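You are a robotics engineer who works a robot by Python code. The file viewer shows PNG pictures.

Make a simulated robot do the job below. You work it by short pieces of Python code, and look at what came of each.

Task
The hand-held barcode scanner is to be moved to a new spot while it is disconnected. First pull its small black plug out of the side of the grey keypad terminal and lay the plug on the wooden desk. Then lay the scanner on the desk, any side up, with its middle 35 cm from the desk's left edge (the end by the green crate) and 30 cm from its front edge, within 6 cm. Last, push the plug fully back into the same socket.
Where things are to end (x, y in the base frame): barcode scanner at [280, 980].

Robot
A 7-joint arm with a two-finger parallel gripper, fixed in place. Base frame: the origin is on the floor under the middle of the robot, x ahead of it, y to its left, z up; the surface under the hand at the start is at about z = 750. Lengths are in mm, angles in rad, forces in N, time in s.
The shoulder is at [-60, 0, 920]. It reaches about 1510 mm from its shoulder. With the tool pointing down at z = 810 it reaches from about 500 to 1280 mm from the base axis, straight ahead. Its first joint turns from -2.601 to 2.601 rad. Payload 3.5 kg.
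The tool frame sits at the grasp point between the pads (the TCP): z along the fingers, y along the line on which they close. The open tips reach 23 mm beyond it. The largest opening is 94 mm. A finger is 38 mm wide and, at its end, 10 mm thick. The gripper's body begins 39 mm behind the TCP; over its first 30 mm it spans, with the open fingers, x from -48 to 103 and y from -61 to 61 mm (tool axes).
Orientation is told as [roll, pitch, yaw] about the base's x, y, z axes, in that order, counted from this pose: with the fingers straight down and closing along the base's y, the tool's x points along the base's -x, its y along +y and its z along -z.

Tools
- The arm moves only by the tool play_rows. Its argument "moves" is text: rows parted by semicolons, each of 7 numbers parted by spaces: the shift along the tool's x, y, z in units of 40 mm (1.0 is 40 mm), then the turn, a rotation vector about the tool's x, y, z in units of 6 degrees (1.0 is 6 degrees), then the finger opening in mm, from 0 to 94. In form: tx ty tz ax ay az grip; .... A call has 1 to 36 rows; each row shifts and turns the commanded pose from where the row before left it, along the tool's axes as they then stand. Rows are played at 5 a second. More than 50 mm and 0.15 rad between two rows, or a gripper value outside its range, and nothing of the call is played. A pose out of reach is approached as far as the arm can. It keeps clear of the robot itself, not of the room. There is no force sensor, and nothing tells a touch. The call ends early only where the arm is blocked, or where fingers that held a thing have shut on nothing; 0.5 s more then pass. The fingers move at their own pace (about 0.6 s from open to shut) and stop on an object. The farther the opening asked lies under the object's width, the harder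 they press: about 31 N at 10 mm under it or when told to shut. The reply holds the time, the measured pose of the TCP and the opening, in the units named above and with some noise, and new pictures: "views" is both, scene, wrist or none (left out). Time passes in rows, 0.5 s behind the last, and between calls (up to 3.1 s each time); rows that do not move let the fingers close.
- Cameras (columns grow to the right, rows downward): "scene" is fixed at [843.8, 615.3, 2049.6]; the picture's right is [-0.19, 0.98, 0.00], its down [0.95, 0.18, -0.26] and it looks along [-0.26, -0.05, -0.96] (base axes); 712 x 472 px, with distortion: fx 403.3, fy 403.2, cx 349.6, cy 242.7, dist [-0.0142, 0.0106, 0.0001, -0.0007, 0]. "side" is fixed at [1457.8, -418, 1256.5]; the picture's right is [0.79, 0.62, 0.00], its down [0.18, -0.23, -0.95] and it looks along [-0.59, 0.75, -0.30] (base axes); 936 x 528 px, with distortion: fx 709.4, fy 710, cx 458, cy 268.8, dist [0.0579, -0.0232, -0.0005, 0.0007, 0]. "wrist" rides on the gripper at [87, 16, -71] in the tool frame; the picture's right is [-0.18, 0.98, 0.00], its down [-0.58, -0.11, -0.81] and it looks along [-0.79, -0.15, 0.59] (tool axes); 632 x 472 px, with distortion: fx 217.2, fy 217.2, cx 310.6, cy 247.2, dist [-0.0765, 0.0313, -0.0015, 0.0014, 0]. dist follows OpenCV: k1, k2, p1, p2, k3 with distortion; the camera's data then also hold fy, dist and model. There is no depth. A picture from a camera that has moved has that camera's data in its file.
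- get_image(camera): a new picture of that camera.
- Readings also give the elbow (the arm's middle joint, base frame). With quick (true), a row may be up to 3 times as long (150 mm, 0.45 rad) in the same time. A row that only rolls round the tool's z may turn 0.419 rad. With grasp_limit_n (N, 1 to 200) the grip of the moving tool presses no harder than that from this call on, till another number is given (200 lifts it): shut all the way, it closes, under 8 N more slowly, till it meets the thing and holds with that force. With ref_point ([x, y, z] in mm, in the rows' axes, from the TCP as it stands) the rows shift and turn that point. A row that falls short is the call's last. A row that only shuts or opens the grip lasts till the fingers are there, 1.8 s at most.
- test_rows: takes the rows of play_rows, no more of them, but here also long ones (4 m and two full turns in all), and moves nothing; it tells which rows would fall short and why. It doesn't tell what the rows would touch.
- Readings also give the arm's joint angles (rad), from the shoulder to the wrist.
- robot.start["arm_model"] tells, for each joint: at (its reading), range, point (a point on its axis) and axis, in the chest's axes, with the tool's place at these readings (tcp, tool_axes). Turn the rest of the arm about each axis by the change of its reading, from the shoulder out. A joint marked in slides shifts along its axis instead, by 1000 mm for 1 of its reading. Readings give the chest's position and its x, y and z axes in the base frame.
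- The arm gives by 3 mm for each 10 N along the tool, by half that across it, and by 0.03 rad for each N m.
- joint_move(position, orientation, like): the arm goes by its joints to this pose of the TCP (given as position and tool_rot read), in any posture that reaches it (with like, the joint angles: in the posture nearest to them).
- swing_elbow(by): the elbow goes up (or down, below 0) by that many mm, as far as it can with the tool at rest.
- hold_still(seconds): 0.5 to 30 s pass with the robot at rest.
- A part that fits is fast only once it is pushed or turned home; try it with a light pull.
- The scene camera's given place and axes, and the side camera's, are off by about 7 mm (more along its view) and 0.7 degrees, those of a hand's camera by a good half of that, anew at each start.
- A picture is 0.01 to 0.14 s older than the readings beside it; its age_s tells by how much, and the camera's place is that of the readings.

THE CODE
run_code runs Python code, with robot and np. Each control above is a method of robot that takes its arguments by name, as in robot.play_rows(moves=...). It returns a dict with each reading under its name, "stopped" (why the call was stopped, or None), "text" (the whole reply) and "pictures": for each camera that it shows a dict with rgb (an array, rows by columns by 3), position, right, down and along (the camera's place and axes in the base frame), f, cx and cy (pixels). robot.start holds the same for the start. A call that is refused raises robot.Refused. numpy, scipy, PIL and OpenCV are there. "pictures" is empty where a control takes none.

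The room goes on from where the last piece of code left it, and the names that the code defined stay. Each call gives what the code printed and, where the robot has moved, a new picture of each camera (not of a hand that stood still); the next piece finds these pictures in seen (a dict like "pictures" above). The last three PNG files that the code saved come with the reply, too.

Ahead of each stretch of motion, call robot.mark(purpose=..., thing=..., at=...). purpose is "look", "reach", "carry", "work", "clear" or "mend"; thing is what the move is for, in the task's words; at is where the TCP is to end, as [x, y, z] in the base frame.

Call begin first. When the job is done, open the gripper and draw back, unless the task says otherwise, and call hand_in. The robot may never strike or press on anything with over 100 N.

Request:
begin()

```text
The code runs in /workdir/runs/start0.
t: 0.0
position: [101.7, 1093.3, 1082.6]
tool_rot: [-0.001, 0.001, 0.001]
finger_gap: 94.2
joint angles: [-1.422, 1.869, 0.257, 0.358, 0.0, -1.868, 1.422]
elbow: [89.2, 998.9, 1230.8]
chest position: [-61.6, 1.8, 918.4]
chest axes: [[1.0, 0.0, 0.0006], [0.0, 1.0, -0.002], [-0.0006, 0.002, 1.0]]
at 0 s; pictures: scene, wrist, side
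```

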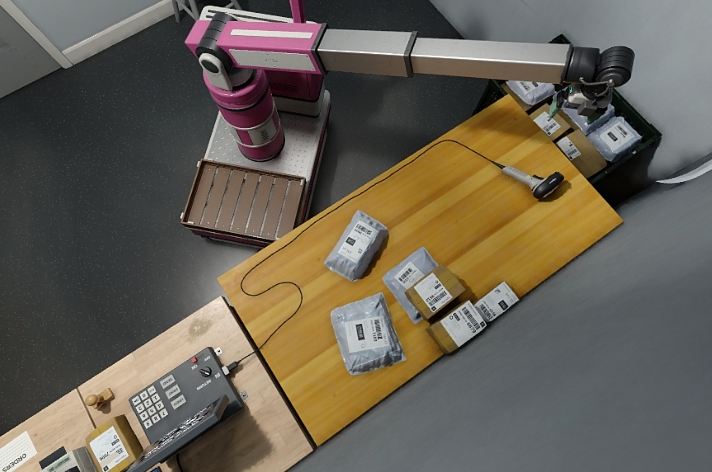

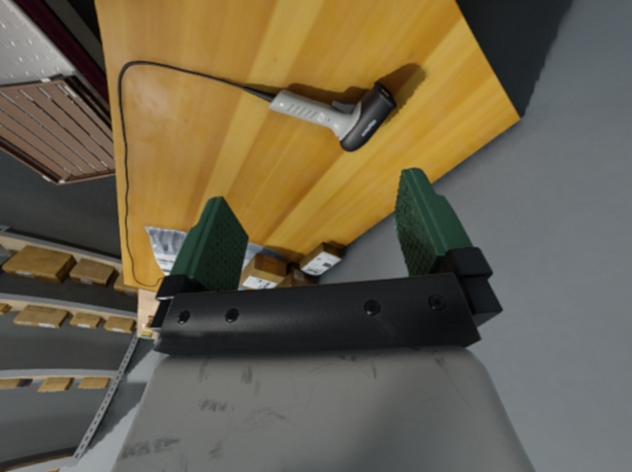

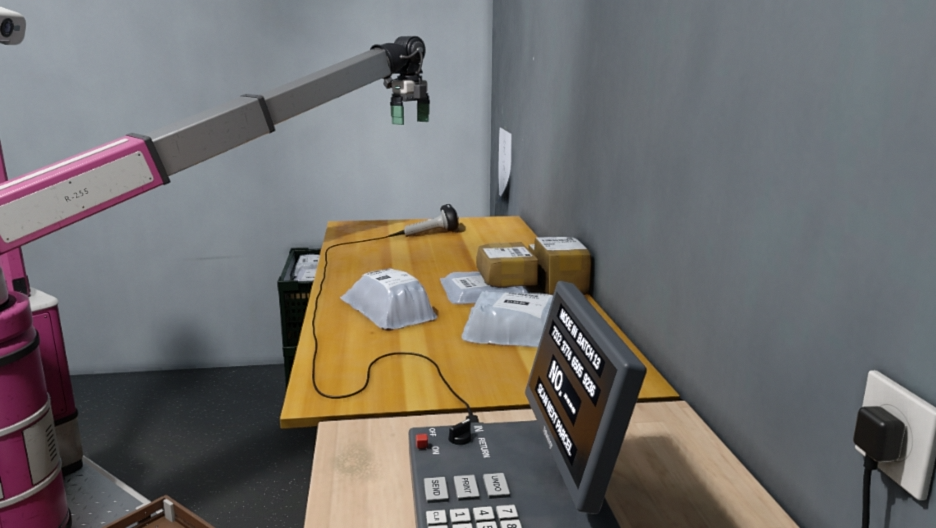

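```python
import json, cv2, os
from PIL import Image
print(robot.start.keys())
for k,v in robot.start.items():
    if k!='pictures': print(k, v)
for k,p in robot.start['pictures'].items():
    print(k,{a:(b if a!='rgb' else b.shape) for a,b in p.items()})
print([m for m in dir(robot) if not m.startswith('_')])
print(os.getcwd(), os.listdir('.'))
def crop(p,box,s,name):
    im=Image.fromarray(p['rgb'] if isinstance(p,dict) else p).crop(box)
    im=im.resize((int(im.width*s),int(im.height*s)),Image.BICUBIC); im.save(name)
P0=robot.start['pictures']
crop(P0['scene'],(170,310,290,430),8,'a.png')
crop(P0['side'],(400,370,540,480),7,'b.png')
crop(P0['scene'],(420,60,680,260),4,'c.png')
```

```text
dict_keys(['stopped', 'text', 't', 'position', 'tool_rot', 'finger_gap', 'joint angles', 'elbow', 'chest position', 'chest axes', 'pictures', 'arm_model'])
stopped None
text t: 0.0
position: [101.7, 1093.3, 1082.6]
tool_rot: [-0.001, 0.001, 0.001]
finger_gap: 94.2
joint angles: [-1.422, 1.869, 0.257, 0.358, 0.0, -1.868, 1.422]
elbow: [89.2, 998.9, 1230.8]
chest position: [-61.6, 1.8, 918.4]
chest axes: [[1.0, 0.0, 0.0006], [0.0, 1.0, -0.002], [-0.0006, 0.002, 1.0]]
t 0.0
position [101.7, 1093.3, 1082.6]
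tool_rot [-0.001, 0.001, 0.001]
finger_gap 94.2
joint angles [-1.422, 1.869, 0.257, 0.358, 0.0, -1.868, 1.422]
elbow [89.2, 998.9, 1230.8]
chest position [-61.6, 1.8, 918.4]
chest axes [[1.0, 0.0, 0.0006], [0.0, 1.0, -0.002], [-0.0006, 0.002, 1.0]]
arm_model {'at': [-1.42297, 1.86855, 0.25569, 0.35832, 0.00017, -1.86768, 1.42314], 'range': [[-2.56563, 2.56563], [0.66323, 2.40855], [0.0, 0.40143], [0.0, 0.40143], [-2.86234, 2.86234], [-2.00713, 2.00713], [-3.00197, 3.00197]], 'point': [[0.5, -1.6, -129.1], [0.6, -1.8, 0.9], [95.8, 636.7, 200.5], [149.1, 994.2, 312.2], [149.1, 994.2, 312.2], [163.2, 1088.7, 341.7], [163.2, 1088.9, 276.7]], 'axis': [[-0.0006, 0.002, -1.0], [0.9891, -0.1473, -0.0009], [0.141, 0.945, 0.2952], [0.141, 0.945, 0.2952], [0.141, 0.945, 0.2952], [0.9891, -0.1472, -0.001], [-0.0006, 0.003, -1.0]], 'slides': [False, False, True, True, False, False, False], 'tcp': [163.1, 1089.2, 169.7], 'tool_axes': [[-1.0, 0.0, 0.0006], [0.0, 1.0, 0.003], [-0.0006, 0.003, -1.0]]}
scene {'position': array([ 843.8,  615.3, 2049.6]), 'right': array([-0.1895,  0.9819,  0.    ]), 'down': array([ 0.9472,  0.1829, -0.2633]), 'along': array([-0.2586, -0.0499, -0.9647]), 'f': 403.3, 'cx': 349.6, 'cy': 242.7, 'fy': 403.2, 'dist': array([-0.0142,  0.0106,  0.0001, -0.0007,  0.    ]), 'model': 'radial', 'age_s': 0.047, 'rgb': (472, 712, 3)}
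wrist {'position': array([  14.3, 1112.1, 1155.5]), 'right': array([ 0.1824,  0.9832, -0.0014]), 'down': array([ 0.5807, -0.1066,  0.8072]), 'along': array([ 0.7935, -0.1481, -0.5903]), 'f': 217.2, 'cx': 310.6, 'cy': 247.2, 'fy': 217.2, 'dist': array([-0.0765,  0.0313, -0.0015,  0.0014,  0.    ]), 'model': 'radial', 'age_s': 0.03, 'rgb': (472, 632, 3)}
side {'position': array([1457.8, -418. , 1256.5]), 'right': array([0.788 , 0.6157, 0.    ]), 'down': array([ 0.1836, -0.235 , -0.9545]), 'along': array([-0.5877,  0.7522, -0.2982]), 'f': 709.4, 'cx': 458.0, 'cy': 268.8, 'fy': 710.0, 'dist': array([ 0.0579, -0.0232, -0.0005,  0.0007,  0.    ]), 'model': 'radial', 'age_s': 0.047, 'rgb': (528, 936, 3)}
['Refused', 'start']
/workdir/runs/start0 ['now.json', '.link', '.new', '.mark', '.shown', 'printed.txt', 'pics']
at 0 s; pictures: a.png, b.png, c.png
```

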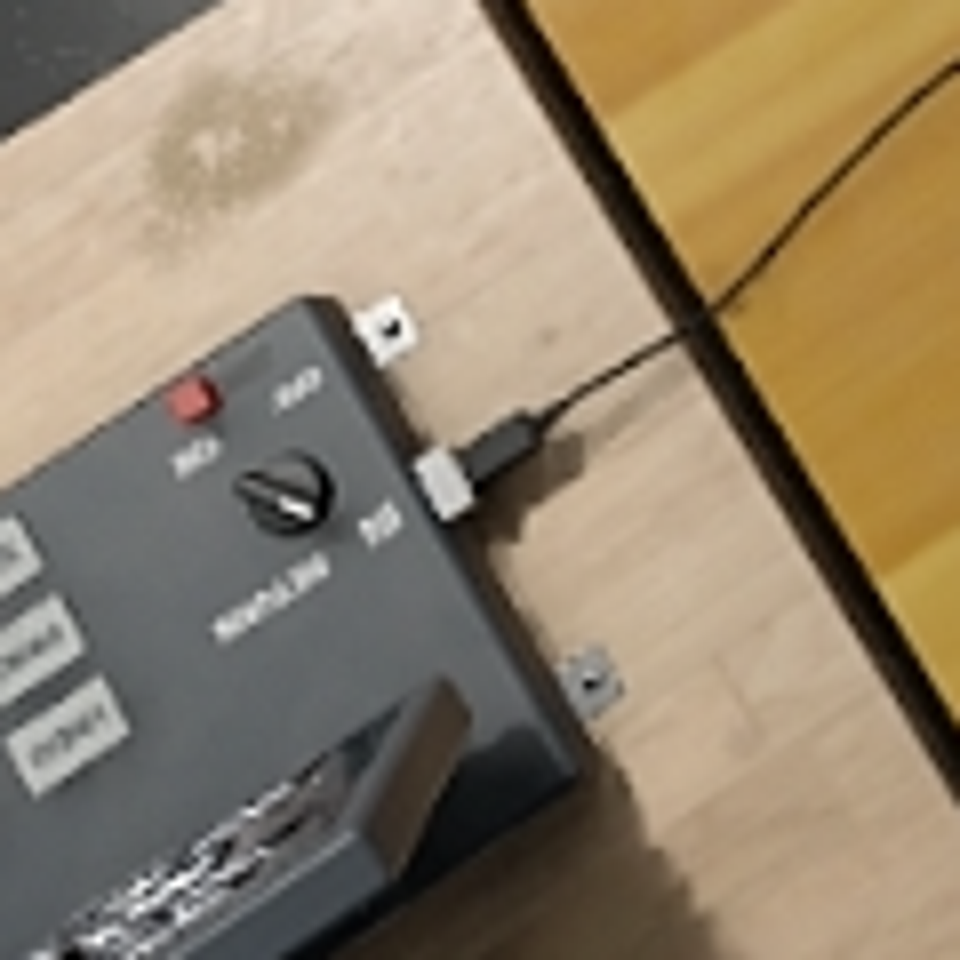

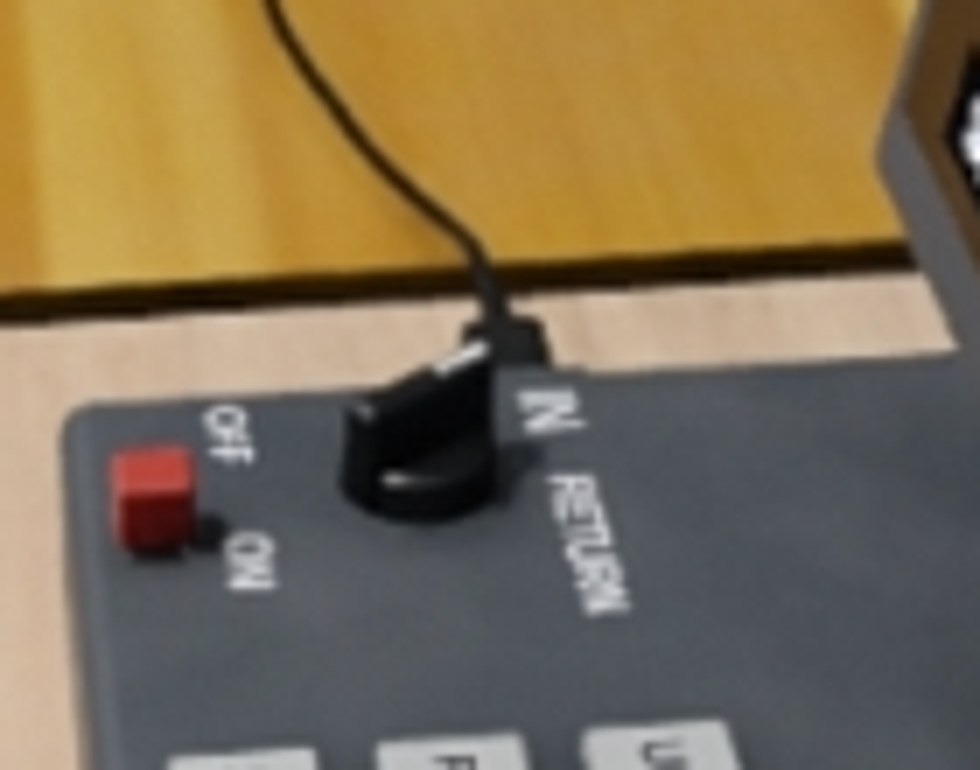

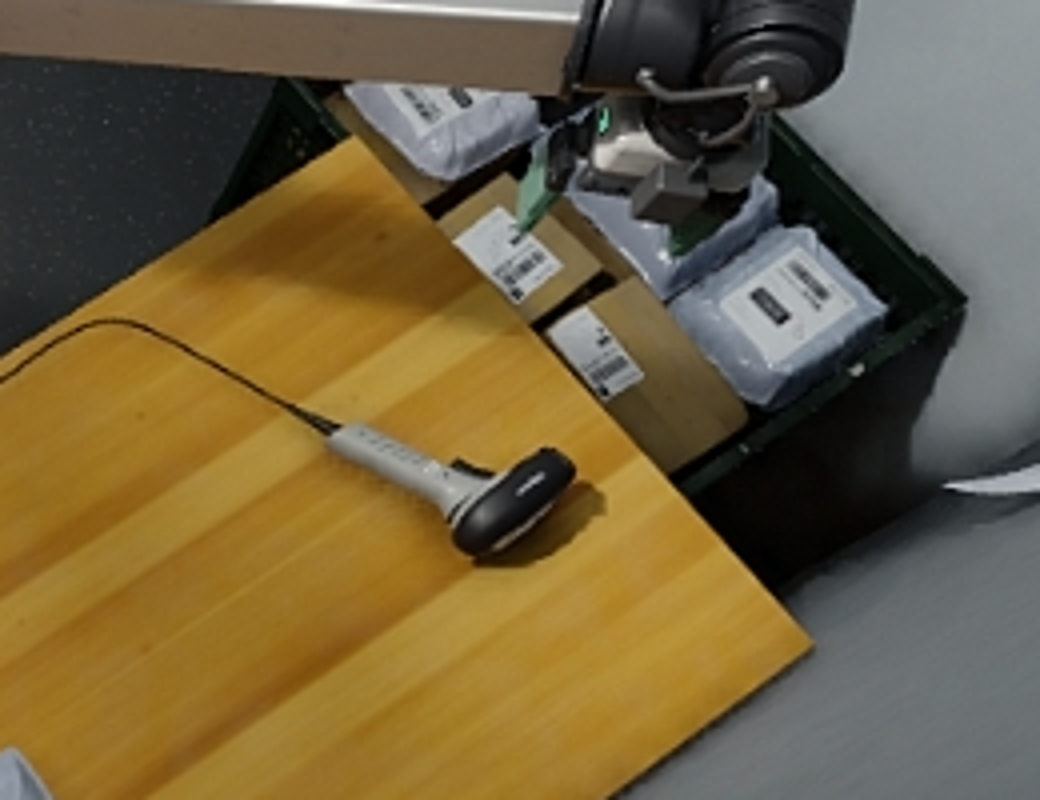

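```python
from scipy.spatial.transform import Rotation as Rot
from scipy.optimize import least_squares
np.set_printoptions(precision=3,suppress=True,linewidth=160)
def KD(p): return np.array([[p['f'],0,p['cx']],[0,p['fy'],p['cy']],[0,0,1.]]), np.array(p['dist'],float)
def CR(p):
    R=np.array([p['right'],p['down'],p['along']]).T
    u,s,vt=np.linalg.svd(R); return u@vt
def ray(p,uv):
    K,D=KD(p)
    n=cv2.undistortPointsIter(np.array([[uv]],float),K,D,None,None,(3,100,1e-10))[0,0]
    d=CR(p)@np.array([n[0],n[1],1]); return np.array(p['position'],float), d/np.linalg.norm(d)
def onz(p,uv,z):
    o,d=ray(p,uv); return o+d*(z-o[2])/d[2]
def proj(p,X):
    K,D=KD(p); X=np.atleast_2d(np.array(X,float))
    Xc=(X-p['position'])@CR(p)
    r=cv2.projectPoints(Xc,np.zeros(3),np.zeros(3),K,D)[0][:,0]
    return r[0] if len(r)==1 else r
def tri(obs):
    A=np.zeros((3,3));b=np.zeros(3);rs=[]
    for p,uv in obs:
        o,d=ray(p,uv);M=np.eye(3)-np.outer(d,d);A+=M;b+=M@o;rs.append((o,M))
    X=np.linalg.solve(A,b); return X,[round(float(np.linalg.norm(M@(X-o))),1) for o,M in rs]
S,D_,W=P0['scene'],P0['side'],P0['wrist']
print('desk corners')
print('FL',tri([(S,(508.5,94)),(D_,(327.5,221))]),onz(S,(508.5,94),750))
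print('BL',tri([(S,(623.5,222)),(D_,(519,215.5)),(W,(521,118))]),onz(S,(623.5,222),750),onz(W,(521,118),750))
print('FR',tri([(S,(217,278)),(D_,(280,419))]),onz(S,(217,278),750))
print('BR',tri([(S,(317.5,446)),(D_,(680,396))]),onz(S,(317.5,446),750))
print('red',tri([(S,(170+190/8,310+398/8)),(D_,(400+152/7,370+465/7))]))
print('plug rear',tri([(S,(170+535/8-.5,310+428/8-.5)),(D_,(400+502/7-.5,370+320/7-.5))]))
print('term corner',tri([(S,(170+305/8-.5,310+298/8-.5)),(D_,(400+68/7-.5,370+408/7-.5))]))
print('scanner handle end',tri([(S,(420+335/4,60+435/4)),(D_,(405,231)),(W,(275,101))]))
print('target',proj(S,[280,980,750]))
crop(D_,(380,185,480,255),9,'a.png')
crop(W,(230,50,440,180),5,'b.png')
crop(D_,(400,260,700,528),3.5,'c.png')
```

```text
desk corners
FL (array([-186.895, 1025.51 ,  740.742]), [2.3, 2.3]) [-181.709 1021.378  750.   ]
BL (array([ 245.154, 1453.559,  743.644]), [1.5, 2.8, 2.4]) [ 246.705 1450.693  750.   ] [ 244.239 1450.071  750.   ]
FR (array([694.342, 144.036, 745.535]), [0.0, 0.0]) [694.871 145.667 750.   ]
BR (array([1120.671,  571.608,  744.051]), [3.3, 3.3]) [1122.502  573.116  750.   ]
red (array([950.561, 162.271, 801.123]), [2.0, 2.0])
plug rear (array([936.939, 282.038, 773.125]), [2.5, 2.5])
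term corner (array([907.234, 187.379, 786.203]), [2.0, 2.0])
scanner handle end (array([ 136.058, 1028.303,  760.208]), [3.4, 1.9, 2.4])
target [485.032 206.258]
at 0 s; pictures: a.png, b.png, c.png
```

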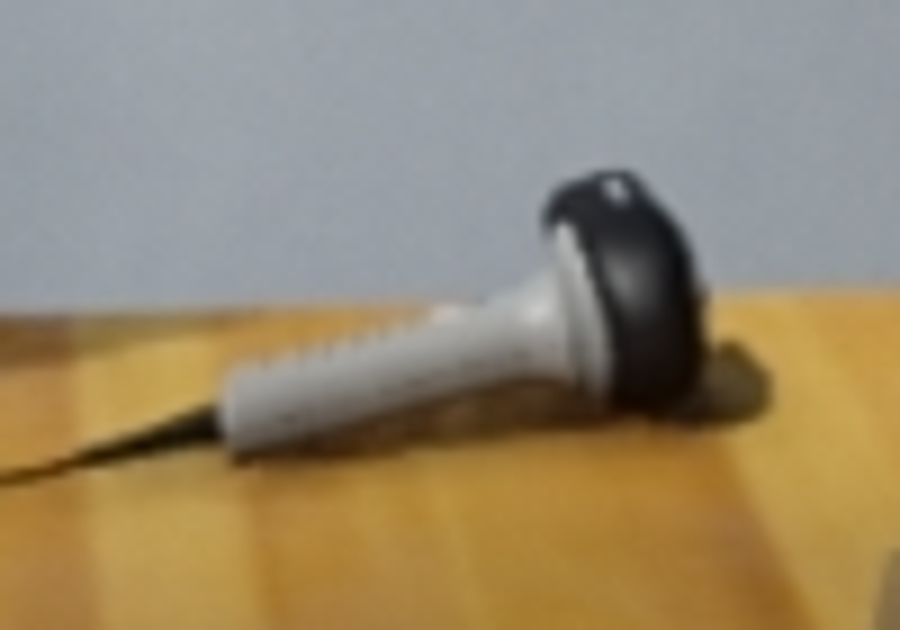

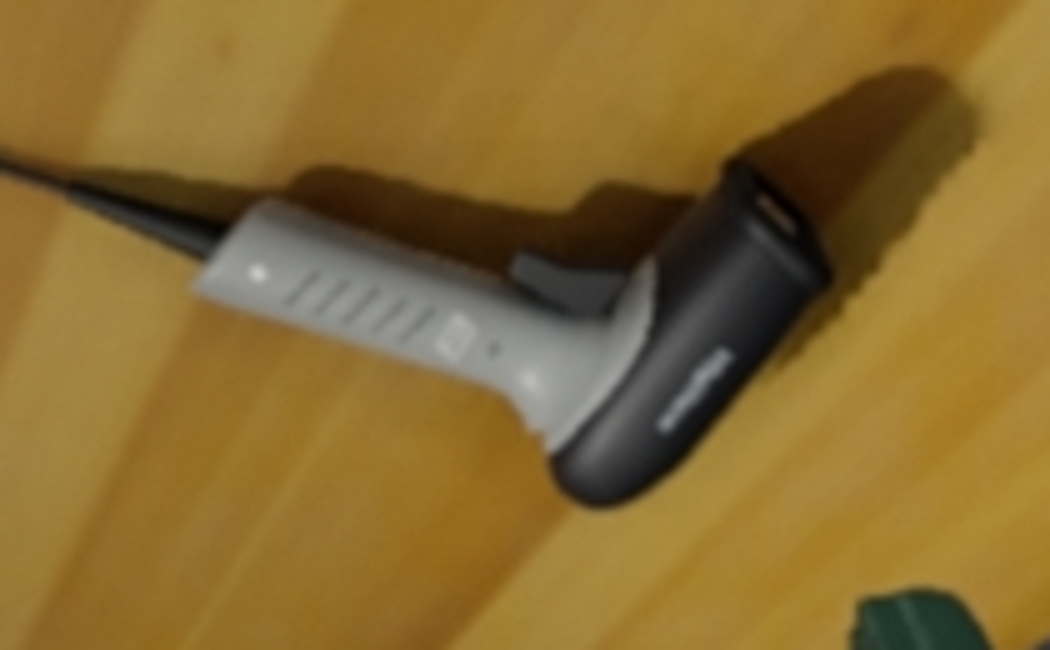

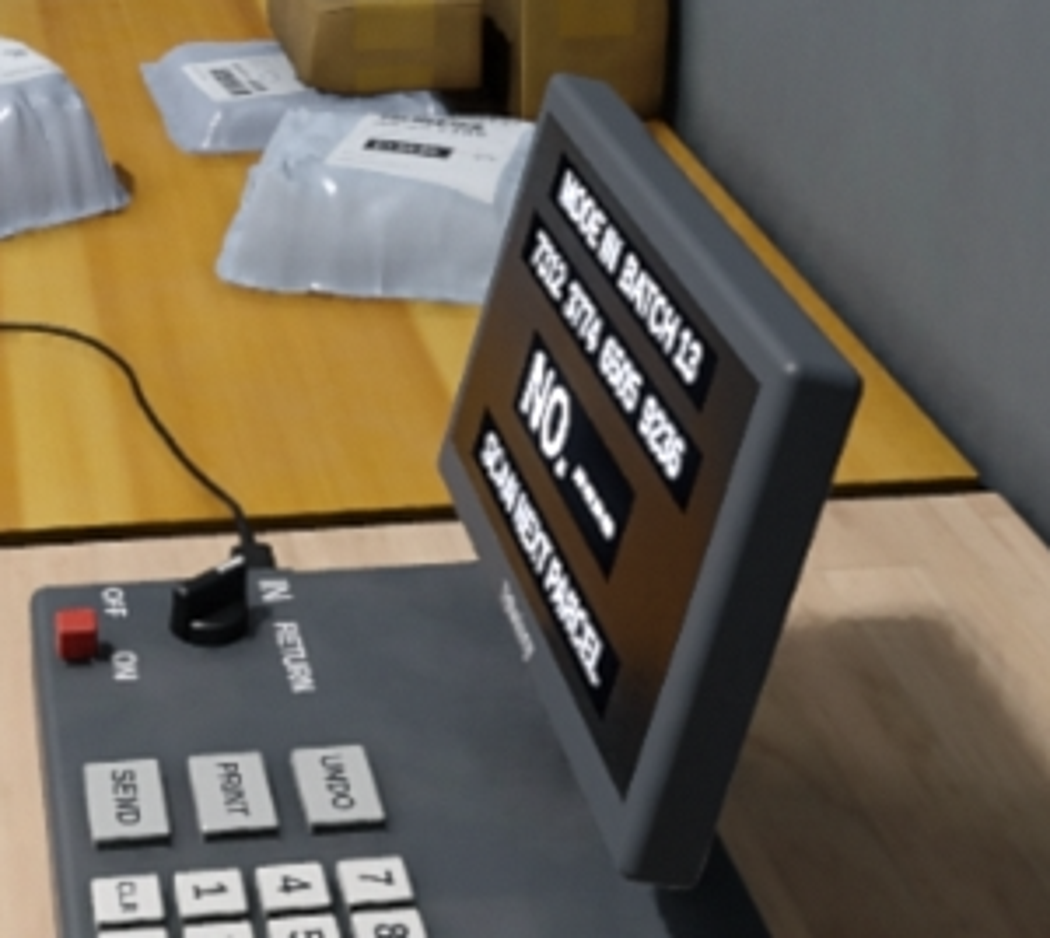

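```python
U=np.array([1,-1,0])/2**.5; V=np.array([1,1,0])/2**.5; Z=np.array([0,0,1.]); O=np.array([-182.,1021,0])
def uvz(X): X=np.array(X,float)-O; return np.array([X@U,X@V,X[2]])
def xyz(u,v,z): return O+u*U+v*V+z*Z
def rect(p,z,u0,u1,v0,v1,s,name=None,grid=50):
    us=np.arange(u0,u1,1/s); vs=np.arange(v1,v0,-1/s)
    uu,vv=np.meshgrid(us,vs); X=O+uu[...,None]*U+vv[...,None]*V+z*Z
    q=proj(p,X.reshape(-1,3)).reshape(*uu.shape,2).astype(np.float32)
    im=cv2.remap(p['rgb'],q[...,0],q[...,1],cv2.INTER_CUBIC)
    if grid:
        ov=im.copy()
        for u in np.arange(np.ceil(u0/grid)*grid,u1,grid):
            x=int(round((u-u0)*s)); cv2.line(ov,(x,0),(x,im.shape[0]),(0,255,255),1)
        for v in np.arange(np.ceil(v0/grid)*grid,v1,grid):
            y=int(round((v1-v)*s)); cv2.line(ov,(0,y),(im.shape[1],y),(0,255,255),1)
        im=cv2.addWeighted(im,.75,ov,.25,0)
        for u in np.arange(np.ceil(u0/grid)*grid,u1,grid):
            cv2.putText(im,str(int(u)),(int((u-u0)*s)+2,12),0,.4,(255,0,0),1)
        for v in np.arange(np.ceil(v0/grid)*grid,v1,grid):
            cv2.putText(im,str(int(v)),(2,int((v1-v)*s)-2),0,.4,(255,0,0),1)
    if name: Image.fromarray(im).save(name)
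    return im
def avg(cam,n=8):
    ps=[robot.get_image(camera=cam) for i in range(n)]
    ps=[q['pictures'][cam] if 'pictures' in q else q for q in ps]
    p=dict(ps[-1]); p['rgb']=np.clip(np.mean([q['rgb'].astype(float) for q in ps],0)+.5,0,255).astype(np.uint8)
    for k in ('position','right','down','along'): p[k]=np.mean([q[k] for q in ps],0)
    return p
r=robot.get_image(camera='scene'); print({k:v for k,v in r.items() if k!='pictures'})
S0=avg('scene');D0=avg('side');W0=avg('wrist')
r=robot.get_image(camera='wrist'); print({k:v for k,v in r.items() if k!='pictures'})
rect(S0,750,-50,1600,-100,650,0.9,'a.png',100)
f=lambda x,y:(170+x/8-.5,310+y/8-.5)
g=lambda x,y:(400+x/3.5-.5,260+y/3.5-.5)
for n,a,b in [('mon bottom',f(443,678),g(440,462)),('mon top',f(357,828),g(555,75)),('knob',f(300,510),g(242,558)),('plug rear',f(535,428),g(251,545)),('corner',f(305,298),g(33,590))]:
    X,e=tri([(S,a),(D_,b)]);print(n,X,uvz(X),e)
crop(W0,(130,150,520,370),3,'b.png')
crop(D0,(360,25,460,135),8,'c.png')
```

```text
{'stopped': None, 'text': 'taken', 'taken': ''}
{'stopped': None, 'text': 'taken', 'taken': ''}
mon bottom [1020.419  287.506  833.343] [1368.897  331.58   833.343] [3.3, 3.3]
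mon top [1046.184  313.282  981.614] [1368.889  368.025  981.614] [2.8, 2.8]
knob [979.96  216.11  811.604] [1390.773  252.486  811.604] [0.6, 0.6]
plug rear [936.939 282.038 773.125] [1313.734  268.684  773.125] [2.5, 2.5]
corner [907.134 187.153 785.832] [1359.753  180.516  785.832] [2.1, 2.1]
at 0 s; pictures: a.png, b.png, c.png
```

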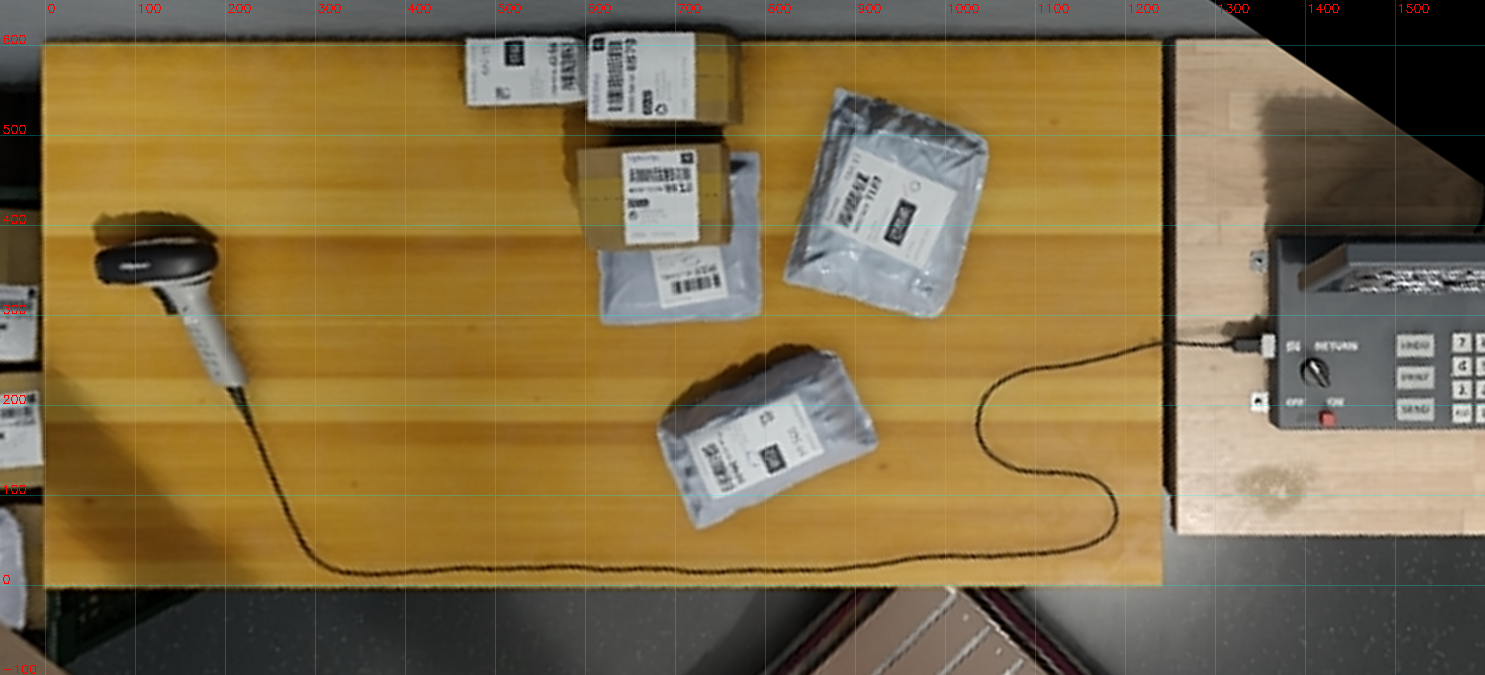

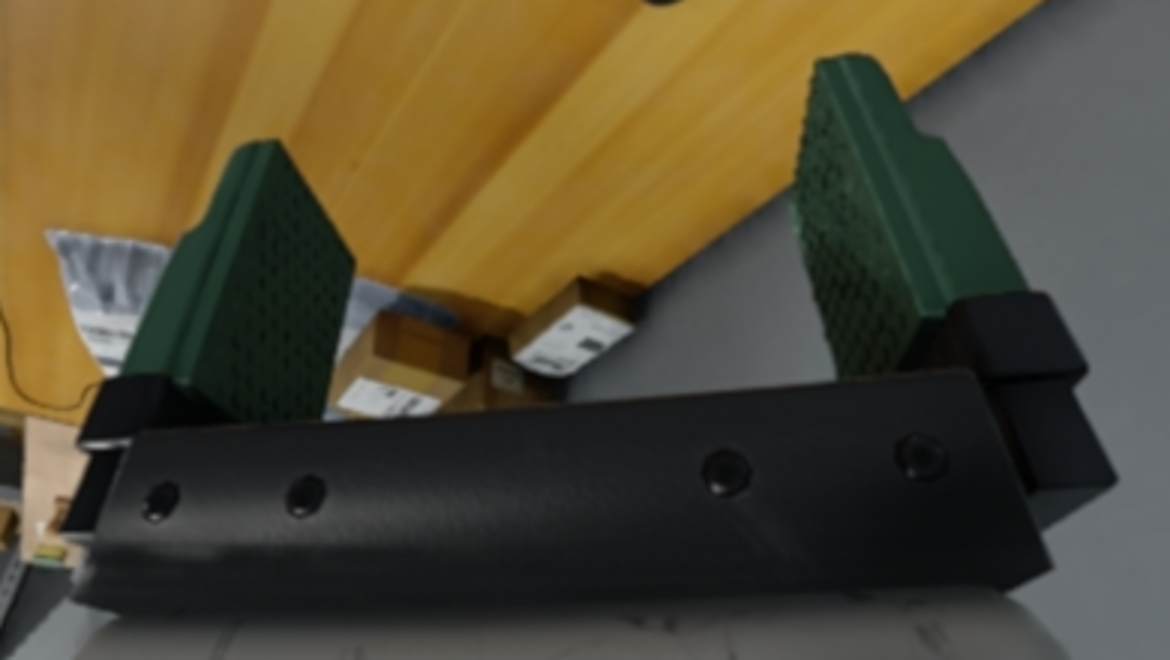

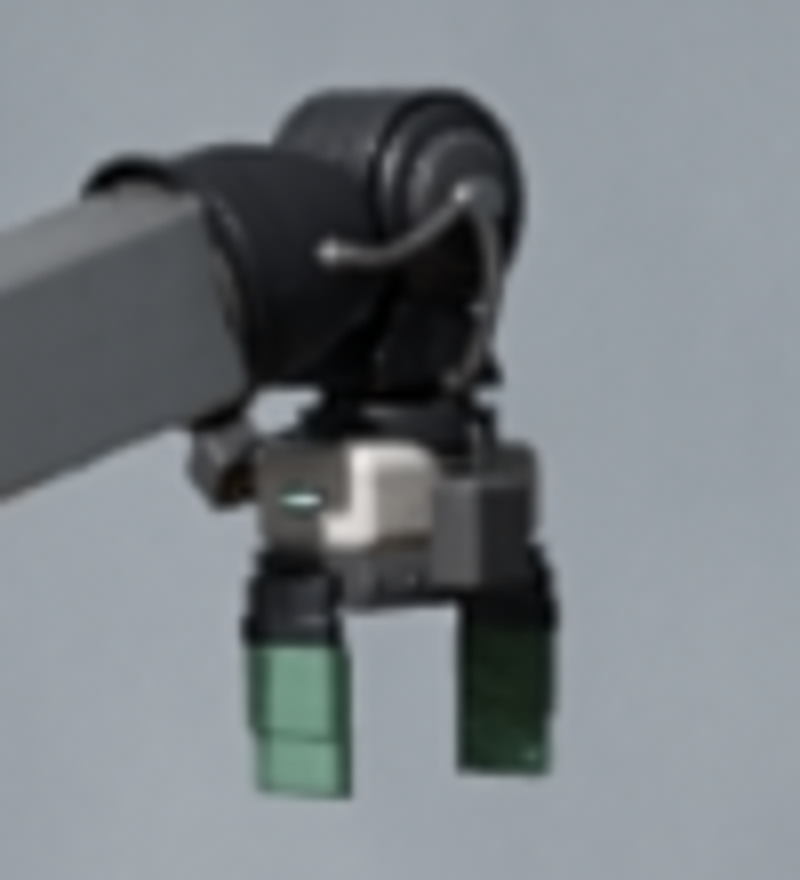

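```python
for i in range(6):
    r=robot.get_image(camera='wrist'); p=r['pictures']['wrist']; print(p['position'],p['right'],p['down'],p['along'],p['age_s'],p['rgb'].astype(float).mean(), np.abs(p['rgb'].astype(float)-W0['rgb']).mean())
# finger corners as predicted
Rd=np.diag([-1.,1,-1])
def toolR(rpy): return Rot.from_euler('xyz',rpy).as_matrix()@Rd
print(toolR(robot.start['tool_rot']).T@CR(W), toolR(robot.start['tool_rot']).T@(W['position']-robot.start['position']))
WT=dict(W0); WT['position']=np.array([87.,16,-71]); Rm=toolR(robot.start['tool_rot']).T@CR(W); WT['right'],WT['down'],WT['along']=Rm.T
for y in(-47,47):
    for x in (19,-19): print(x,y,proj(WT,[x,y,23]))
crop(W0,(180,180,270,300),8,'a.png');crop(W0,(380,160,470,280),8,'b.png')
```

```text
[  14.3 1112.1 1155.5] [ 0.182  0.983 -0.001] [ 0.581 -0.107  0.807] [ 0.793 -0.148 -0.59 ] 0.03 95.76667650003576 11.79278297754416
[  14.3 1112.1 1155.5] [ 0.182  0.983 -0.001] [ 0.581 -0.107  0.807] [ 0.793 -0.148 -0.59 ] 0.03 86.72834088714868 2.768640938997354
[  14.3 1112.1 1155.5] [ 0.182  0.983 -0.001] [ 0.581 -0.107  0.807] [ 0.793 -0.148 -0.59 ] 0.03 82.13464117142244 1.8695525370092254
[  14.3 1112.1 1155.5] [ 0.182  0.983 -0.001] [ 0.581 -0.107  0.807] [ 0.793 -0.148 -0.59 ] 0.03 88.12035596796109 4.150760074733605
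[  14.3 1112.1 1155.5] [ 0.182  0.983 -0.001] [ 0.581 -0.107  0.807] [ 0.793 -0.148 -0.59 ] 0.03 88.63051674354574 4.659629103196739
[  14.3 1112.1 1155.5] [ 0.182  0.983 -0.001] [ 0.581 -0.107  0.807] [ 0.793 -0.148 -0.59 ] 0.03 89.3706073893299 5.398908496030895
[[-0.183 -0.58  -0.794]
 [ 0.983 -0.108 -0.148]
 [ 0.    -0.808  0.59 ]] [ 87.454  18.815 -72.831]
19 -47 [221.766 193.719]
-19 -47 [249.114 236.068]
19 47 [398.08  166.068]
-19 47 [390.226 218.76 ]
at 0 s; pictures: a.png, b.png
```

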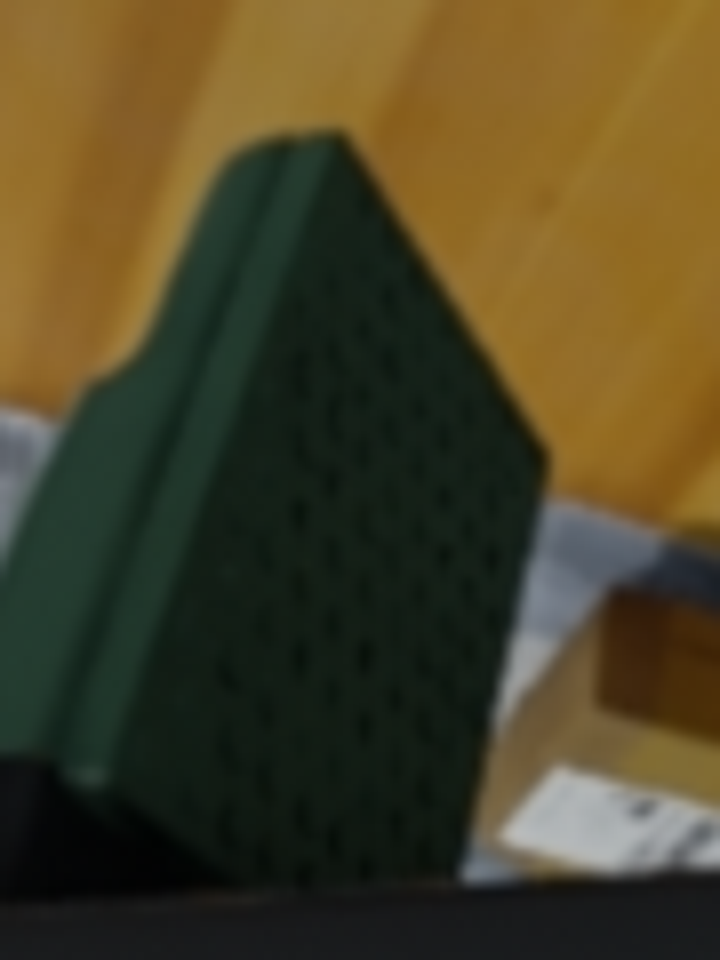

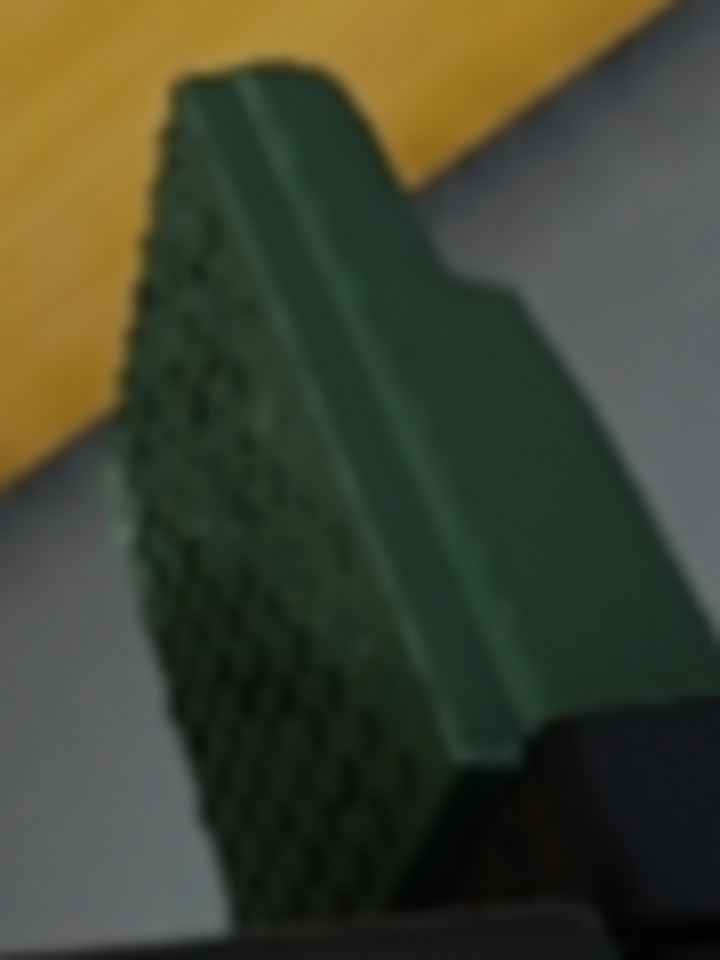

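```python
CAMT=np.array([87.,16,-71])
# mount rotation: looks in the vertical plane through the TCP axis
a=np.arctan2(0.1835,0.983); 
RM=Rd.T@CR(W)
class C: pass
cmd=C(); cmd.R=Rd.copy(); cmd.p=W['position']-Rd@CAMT; cmd.g=94.
print(cmd.p)
LOG=[]
def yawR(deg,pitch=0,roll=0): return Rot.from_euler('z',deg,degrees=True).as_matrix()@Rd@Rot.from_euler('yx',[pitch,roll],degrees=True).as_matrix()
def path(pts,R1=None,g1=None,vmax=44,acc=14,blend=30,rspan=(0,1),gspan=(0,1),nmin=1,wmax=0.13):
    P=[cmd.p]+[np.array(q,float) for q in pts]
    dense=[P[0]]
    for i in range(1,len(P)-1):
        a,b,c=P[i-1],P[i],P[i+1]; la,lc=np.linalg.norm(b-a),np.linalg.norm(c-b)
        ra=min(blend,la*(.5 if i>1 else .7)); rc=min(blend,lc*(.5 if i<len(P)-2 else .7))
        s=b+(a-b)/la*ra; e=b+(c-b)/lc*rc
        for t in np.linspace(0,1,15): dense.append((1-t)**2*s+2*t*(1-t)*b+t*t*e)
    dense.append(P[-1]); dense=np.array(dense)
    sl=np.r_[0,np.cumsum(np.linalg.norm(np.diff(dense,axis=0),axis=1))]; L=sl[-1]
    R1=cmd.R if R1 is None else R1; g1=cmd.g if g1 is None else g1
    rv=Rot.from_matrix(cmd.R.T@R1).as_rotvec()
    n=nmin
    while True:
        i=np.arange(n); st=np.minimum(np.minimum((i+.7)*acc,(n-i-.3)*acc),vmax)
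        fr=np.cumsum(st)/st.sum()
        rf=np.clip((fr-rspan[0])/(rspan[1]-rspan[0]),0,1)
        if st.sum()>=L and np.max(np.diff(np.r_[0,rf]))*np.linalg.norm(rv)<=wmax: break
        n+=1
    gf=np.clip((fr-gspan[0])/(gspan[1]-gspan[0]),0,1)
    return [(np.array([np.interp(f*L,sl,dense[:,k]) for k in range(3)]),cmd.R@Rot.from_rotvec(rv*r).as_matrix(),cmd.g+(g1-cmd.g)*g) for f,r,g in zip(fr,rf,gf)]
def rows(poses):
    p,R=cmd.p,cmd.R; out=[]
    for q,Q,g in poses:
        t=R.T@(q-p)/40; w=np.degrees(Rot.from_matrix(R.T@Q).as_rotvec())/6
        out.append(' '.join('%.5f'%x for x in [*t,*w])+' %.1f'%g); p,R=q,Q
    return '; '.join(out)
def campose(p):
    R=CR(p)@RM.T; return p['position']-R@CAMT,R
def play(poses,**kw):
    r=robot.play_rows(moves=rows(poses),**kw)
    cmd.p,cmd.R,cmd.g=poses[-1]
    w=robot.get_image(camera='wrist')['pictures']['wrist']; cp,cR=campose(w)
    print('stopped:',r['stopped'],'t',r['t'],'gap',r['finger_gap'],'rot',r['tool_rot'])
    print(' cmd',uvz(cmd.p),'read',uvz(r['position']),'cam',uvz(cp),'cam rot err(deg, tool)',np.degrees(Rot.from_matrix(cmd.R.T@cR).as_rotvec()))
    LOG.append((cmd.p.copy(),cmd.R.copy(),r,cp,cR)); return r
RP=yawR(-45)
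ps=path([xyz(1210,268,860)],RP,50,gspan=(.5,.95),rspan=(0,.9))
print(len(ps)); print(robot.test_rows(moves=rows(ps+[(xyz(1320,268,785),RP,50)]))['text'])
robot.mark(purpose='reach',thing='small black plug',at=xyz(1320,268,789).round(1).tolist())
r=play(ps); print(r['text'])
W1=avg('wrist');S1=avg('scene');D1=avg('side')
crop(W1,(190,130,430,300),5,'a.png')
```

```text
[ 101.3 1096.1 1084.5]
28
every row is in reach
stopped: None t 6.7 gap 50.7 rot [0.001, -0.004, -0.785]
 cmd [1210.  268.  860.] read [1212.83   267.145  862.2  ] cam [1210.424  266.136  861.611] cam rot err(deg, tool) [-0.146 -0.165  0.072]
t: 6.7
position: [864.5, 352.3, 862.2]
tool_rot: [0.001, -0.004, -0.785]
finger_gap: 50.7
joint angles: [-0.363, 1.686, 0.187, 0.269, -0.002, -1.684, 1.148]
elbow: [766.4, 316.4, 1022.9]
joints allow a turn about the tool's z of: [1.745, -4.014]
chest position: [-60.8, 0.5, 919.4]
chest axes: [[1.0, -0.0001, 0.0001], [0.0001, 1.0, -0.0008], [-0.0001, 0.0008, 1.0]]
at 7 s; pictures: scene, wrist, side, a.png
```

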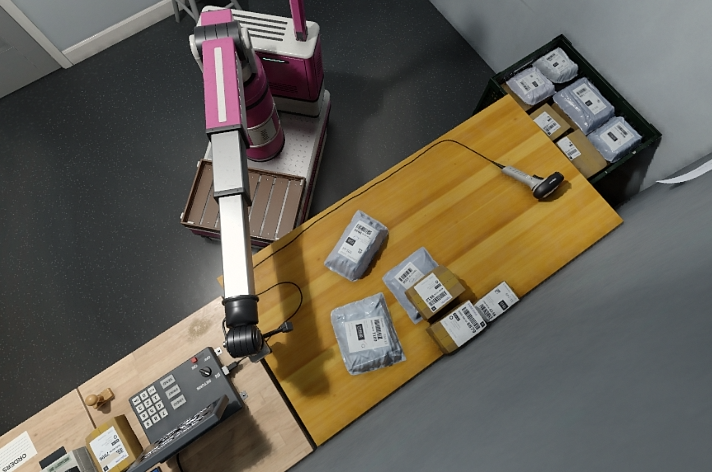

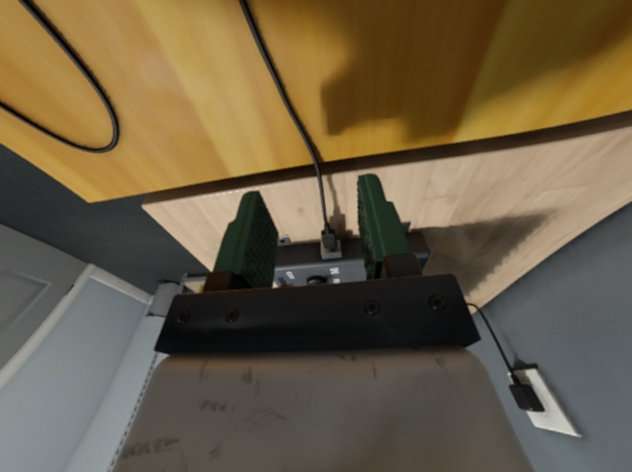

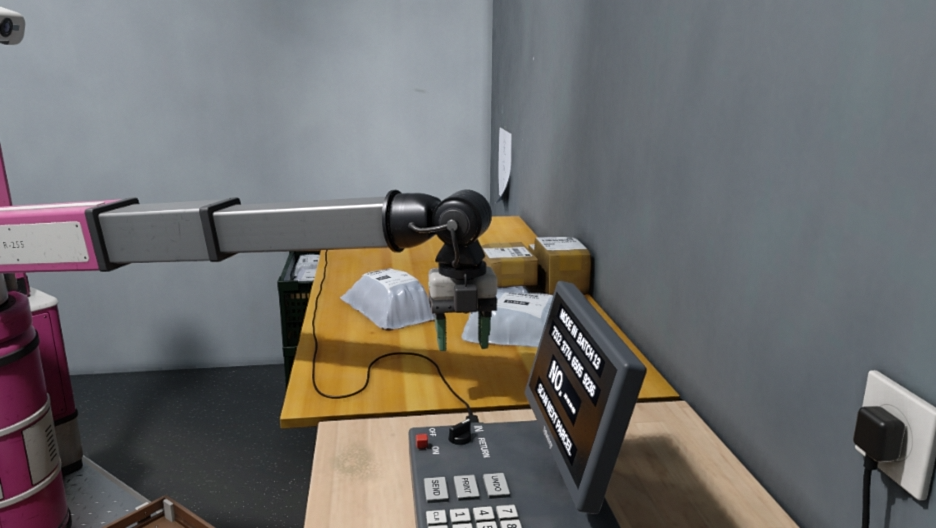

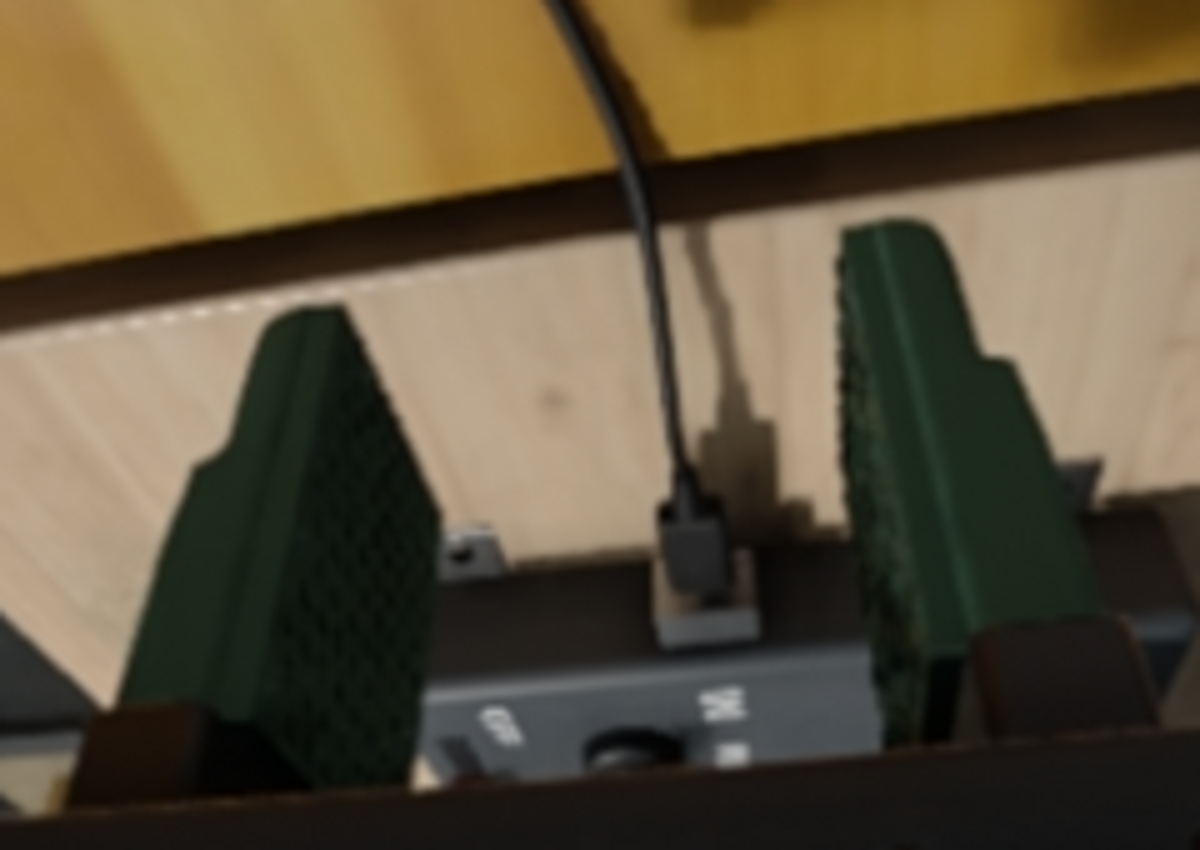

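```python
def zoom(p,box,s,name,gamma=1.0,pts=None,lines=None,step=10):
    im=(p['rgb'] if isinstance(p,dict) else p)[box[1]:box[3],box[0]:box[2]].astype(np.float32)
    im=cv2.resize(im,None,fx=s,fy=s,interpolation=cv2.INTER_CUBIC)
    im=(np.clip(im/255,0,1)**gamma*255).astype(np.uint8).copy()
    T=lambda q:(int(round(((q[0]-box[0]+.5)*s-.5)*16)),int(round(((q[1]-box[1]+.5)*s-.5)*16)))
    for x in range(-(-box[0]//step)*step,box[2],step):
        X=T((x,0))[0]//16; cv2.line(im,(X,0),(X,8),(255,255,0),1); cv2.putText(im,str(x),(X-12,20),0,.4,(255,255,0),1)
    for y in range(-(-box[1]//step)*step,box[3],step):
        Y=T((0,y))[1]//16; cv2.line(im,(0,Y),(8,Y),(255,255,0),1); cv2.putText(im,str(y),(10,Y+4),0,.4,(255,255,0),1)
    for q in (pts if pts is not None else []): cv2.circle(im,T(q),48,(255,0,0),1,cv2.LINE_AA,4)
    for l in (lines if lines is not None else []): cv2.line(im,T(l[0]),T(l[1]),l[2] if len(l)>2 else (255,0,0),1,cv2.LINE_AA,4)
    if name: Image.fromarray(im).save(name)
    return im
zoom(W1,(300,205,360,280),14,'a.png',.6)
zoom(D1,(420,290,510,360),11,'b.png',.7)
zoom(W1,(205,160,425,295),6,'c.png',.6)
for n,q in [('FR',(88,203)),('2nd FL',(140,206))]: print(n,uvz(onz(W1,q,750)))
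print(uvz(onz(S0,(217,278),750)),uvz(onz(S0,(222,295),750)))
```

```text
FR [1236.77    -1.861  750.   ]
2nd FL [1252.579   55.099  750.   ]
[1238.995    1.087  750.   ] [1252.785   58.877  750.   ]
at 7 s; pictures: a.png, b.png, c.png
```

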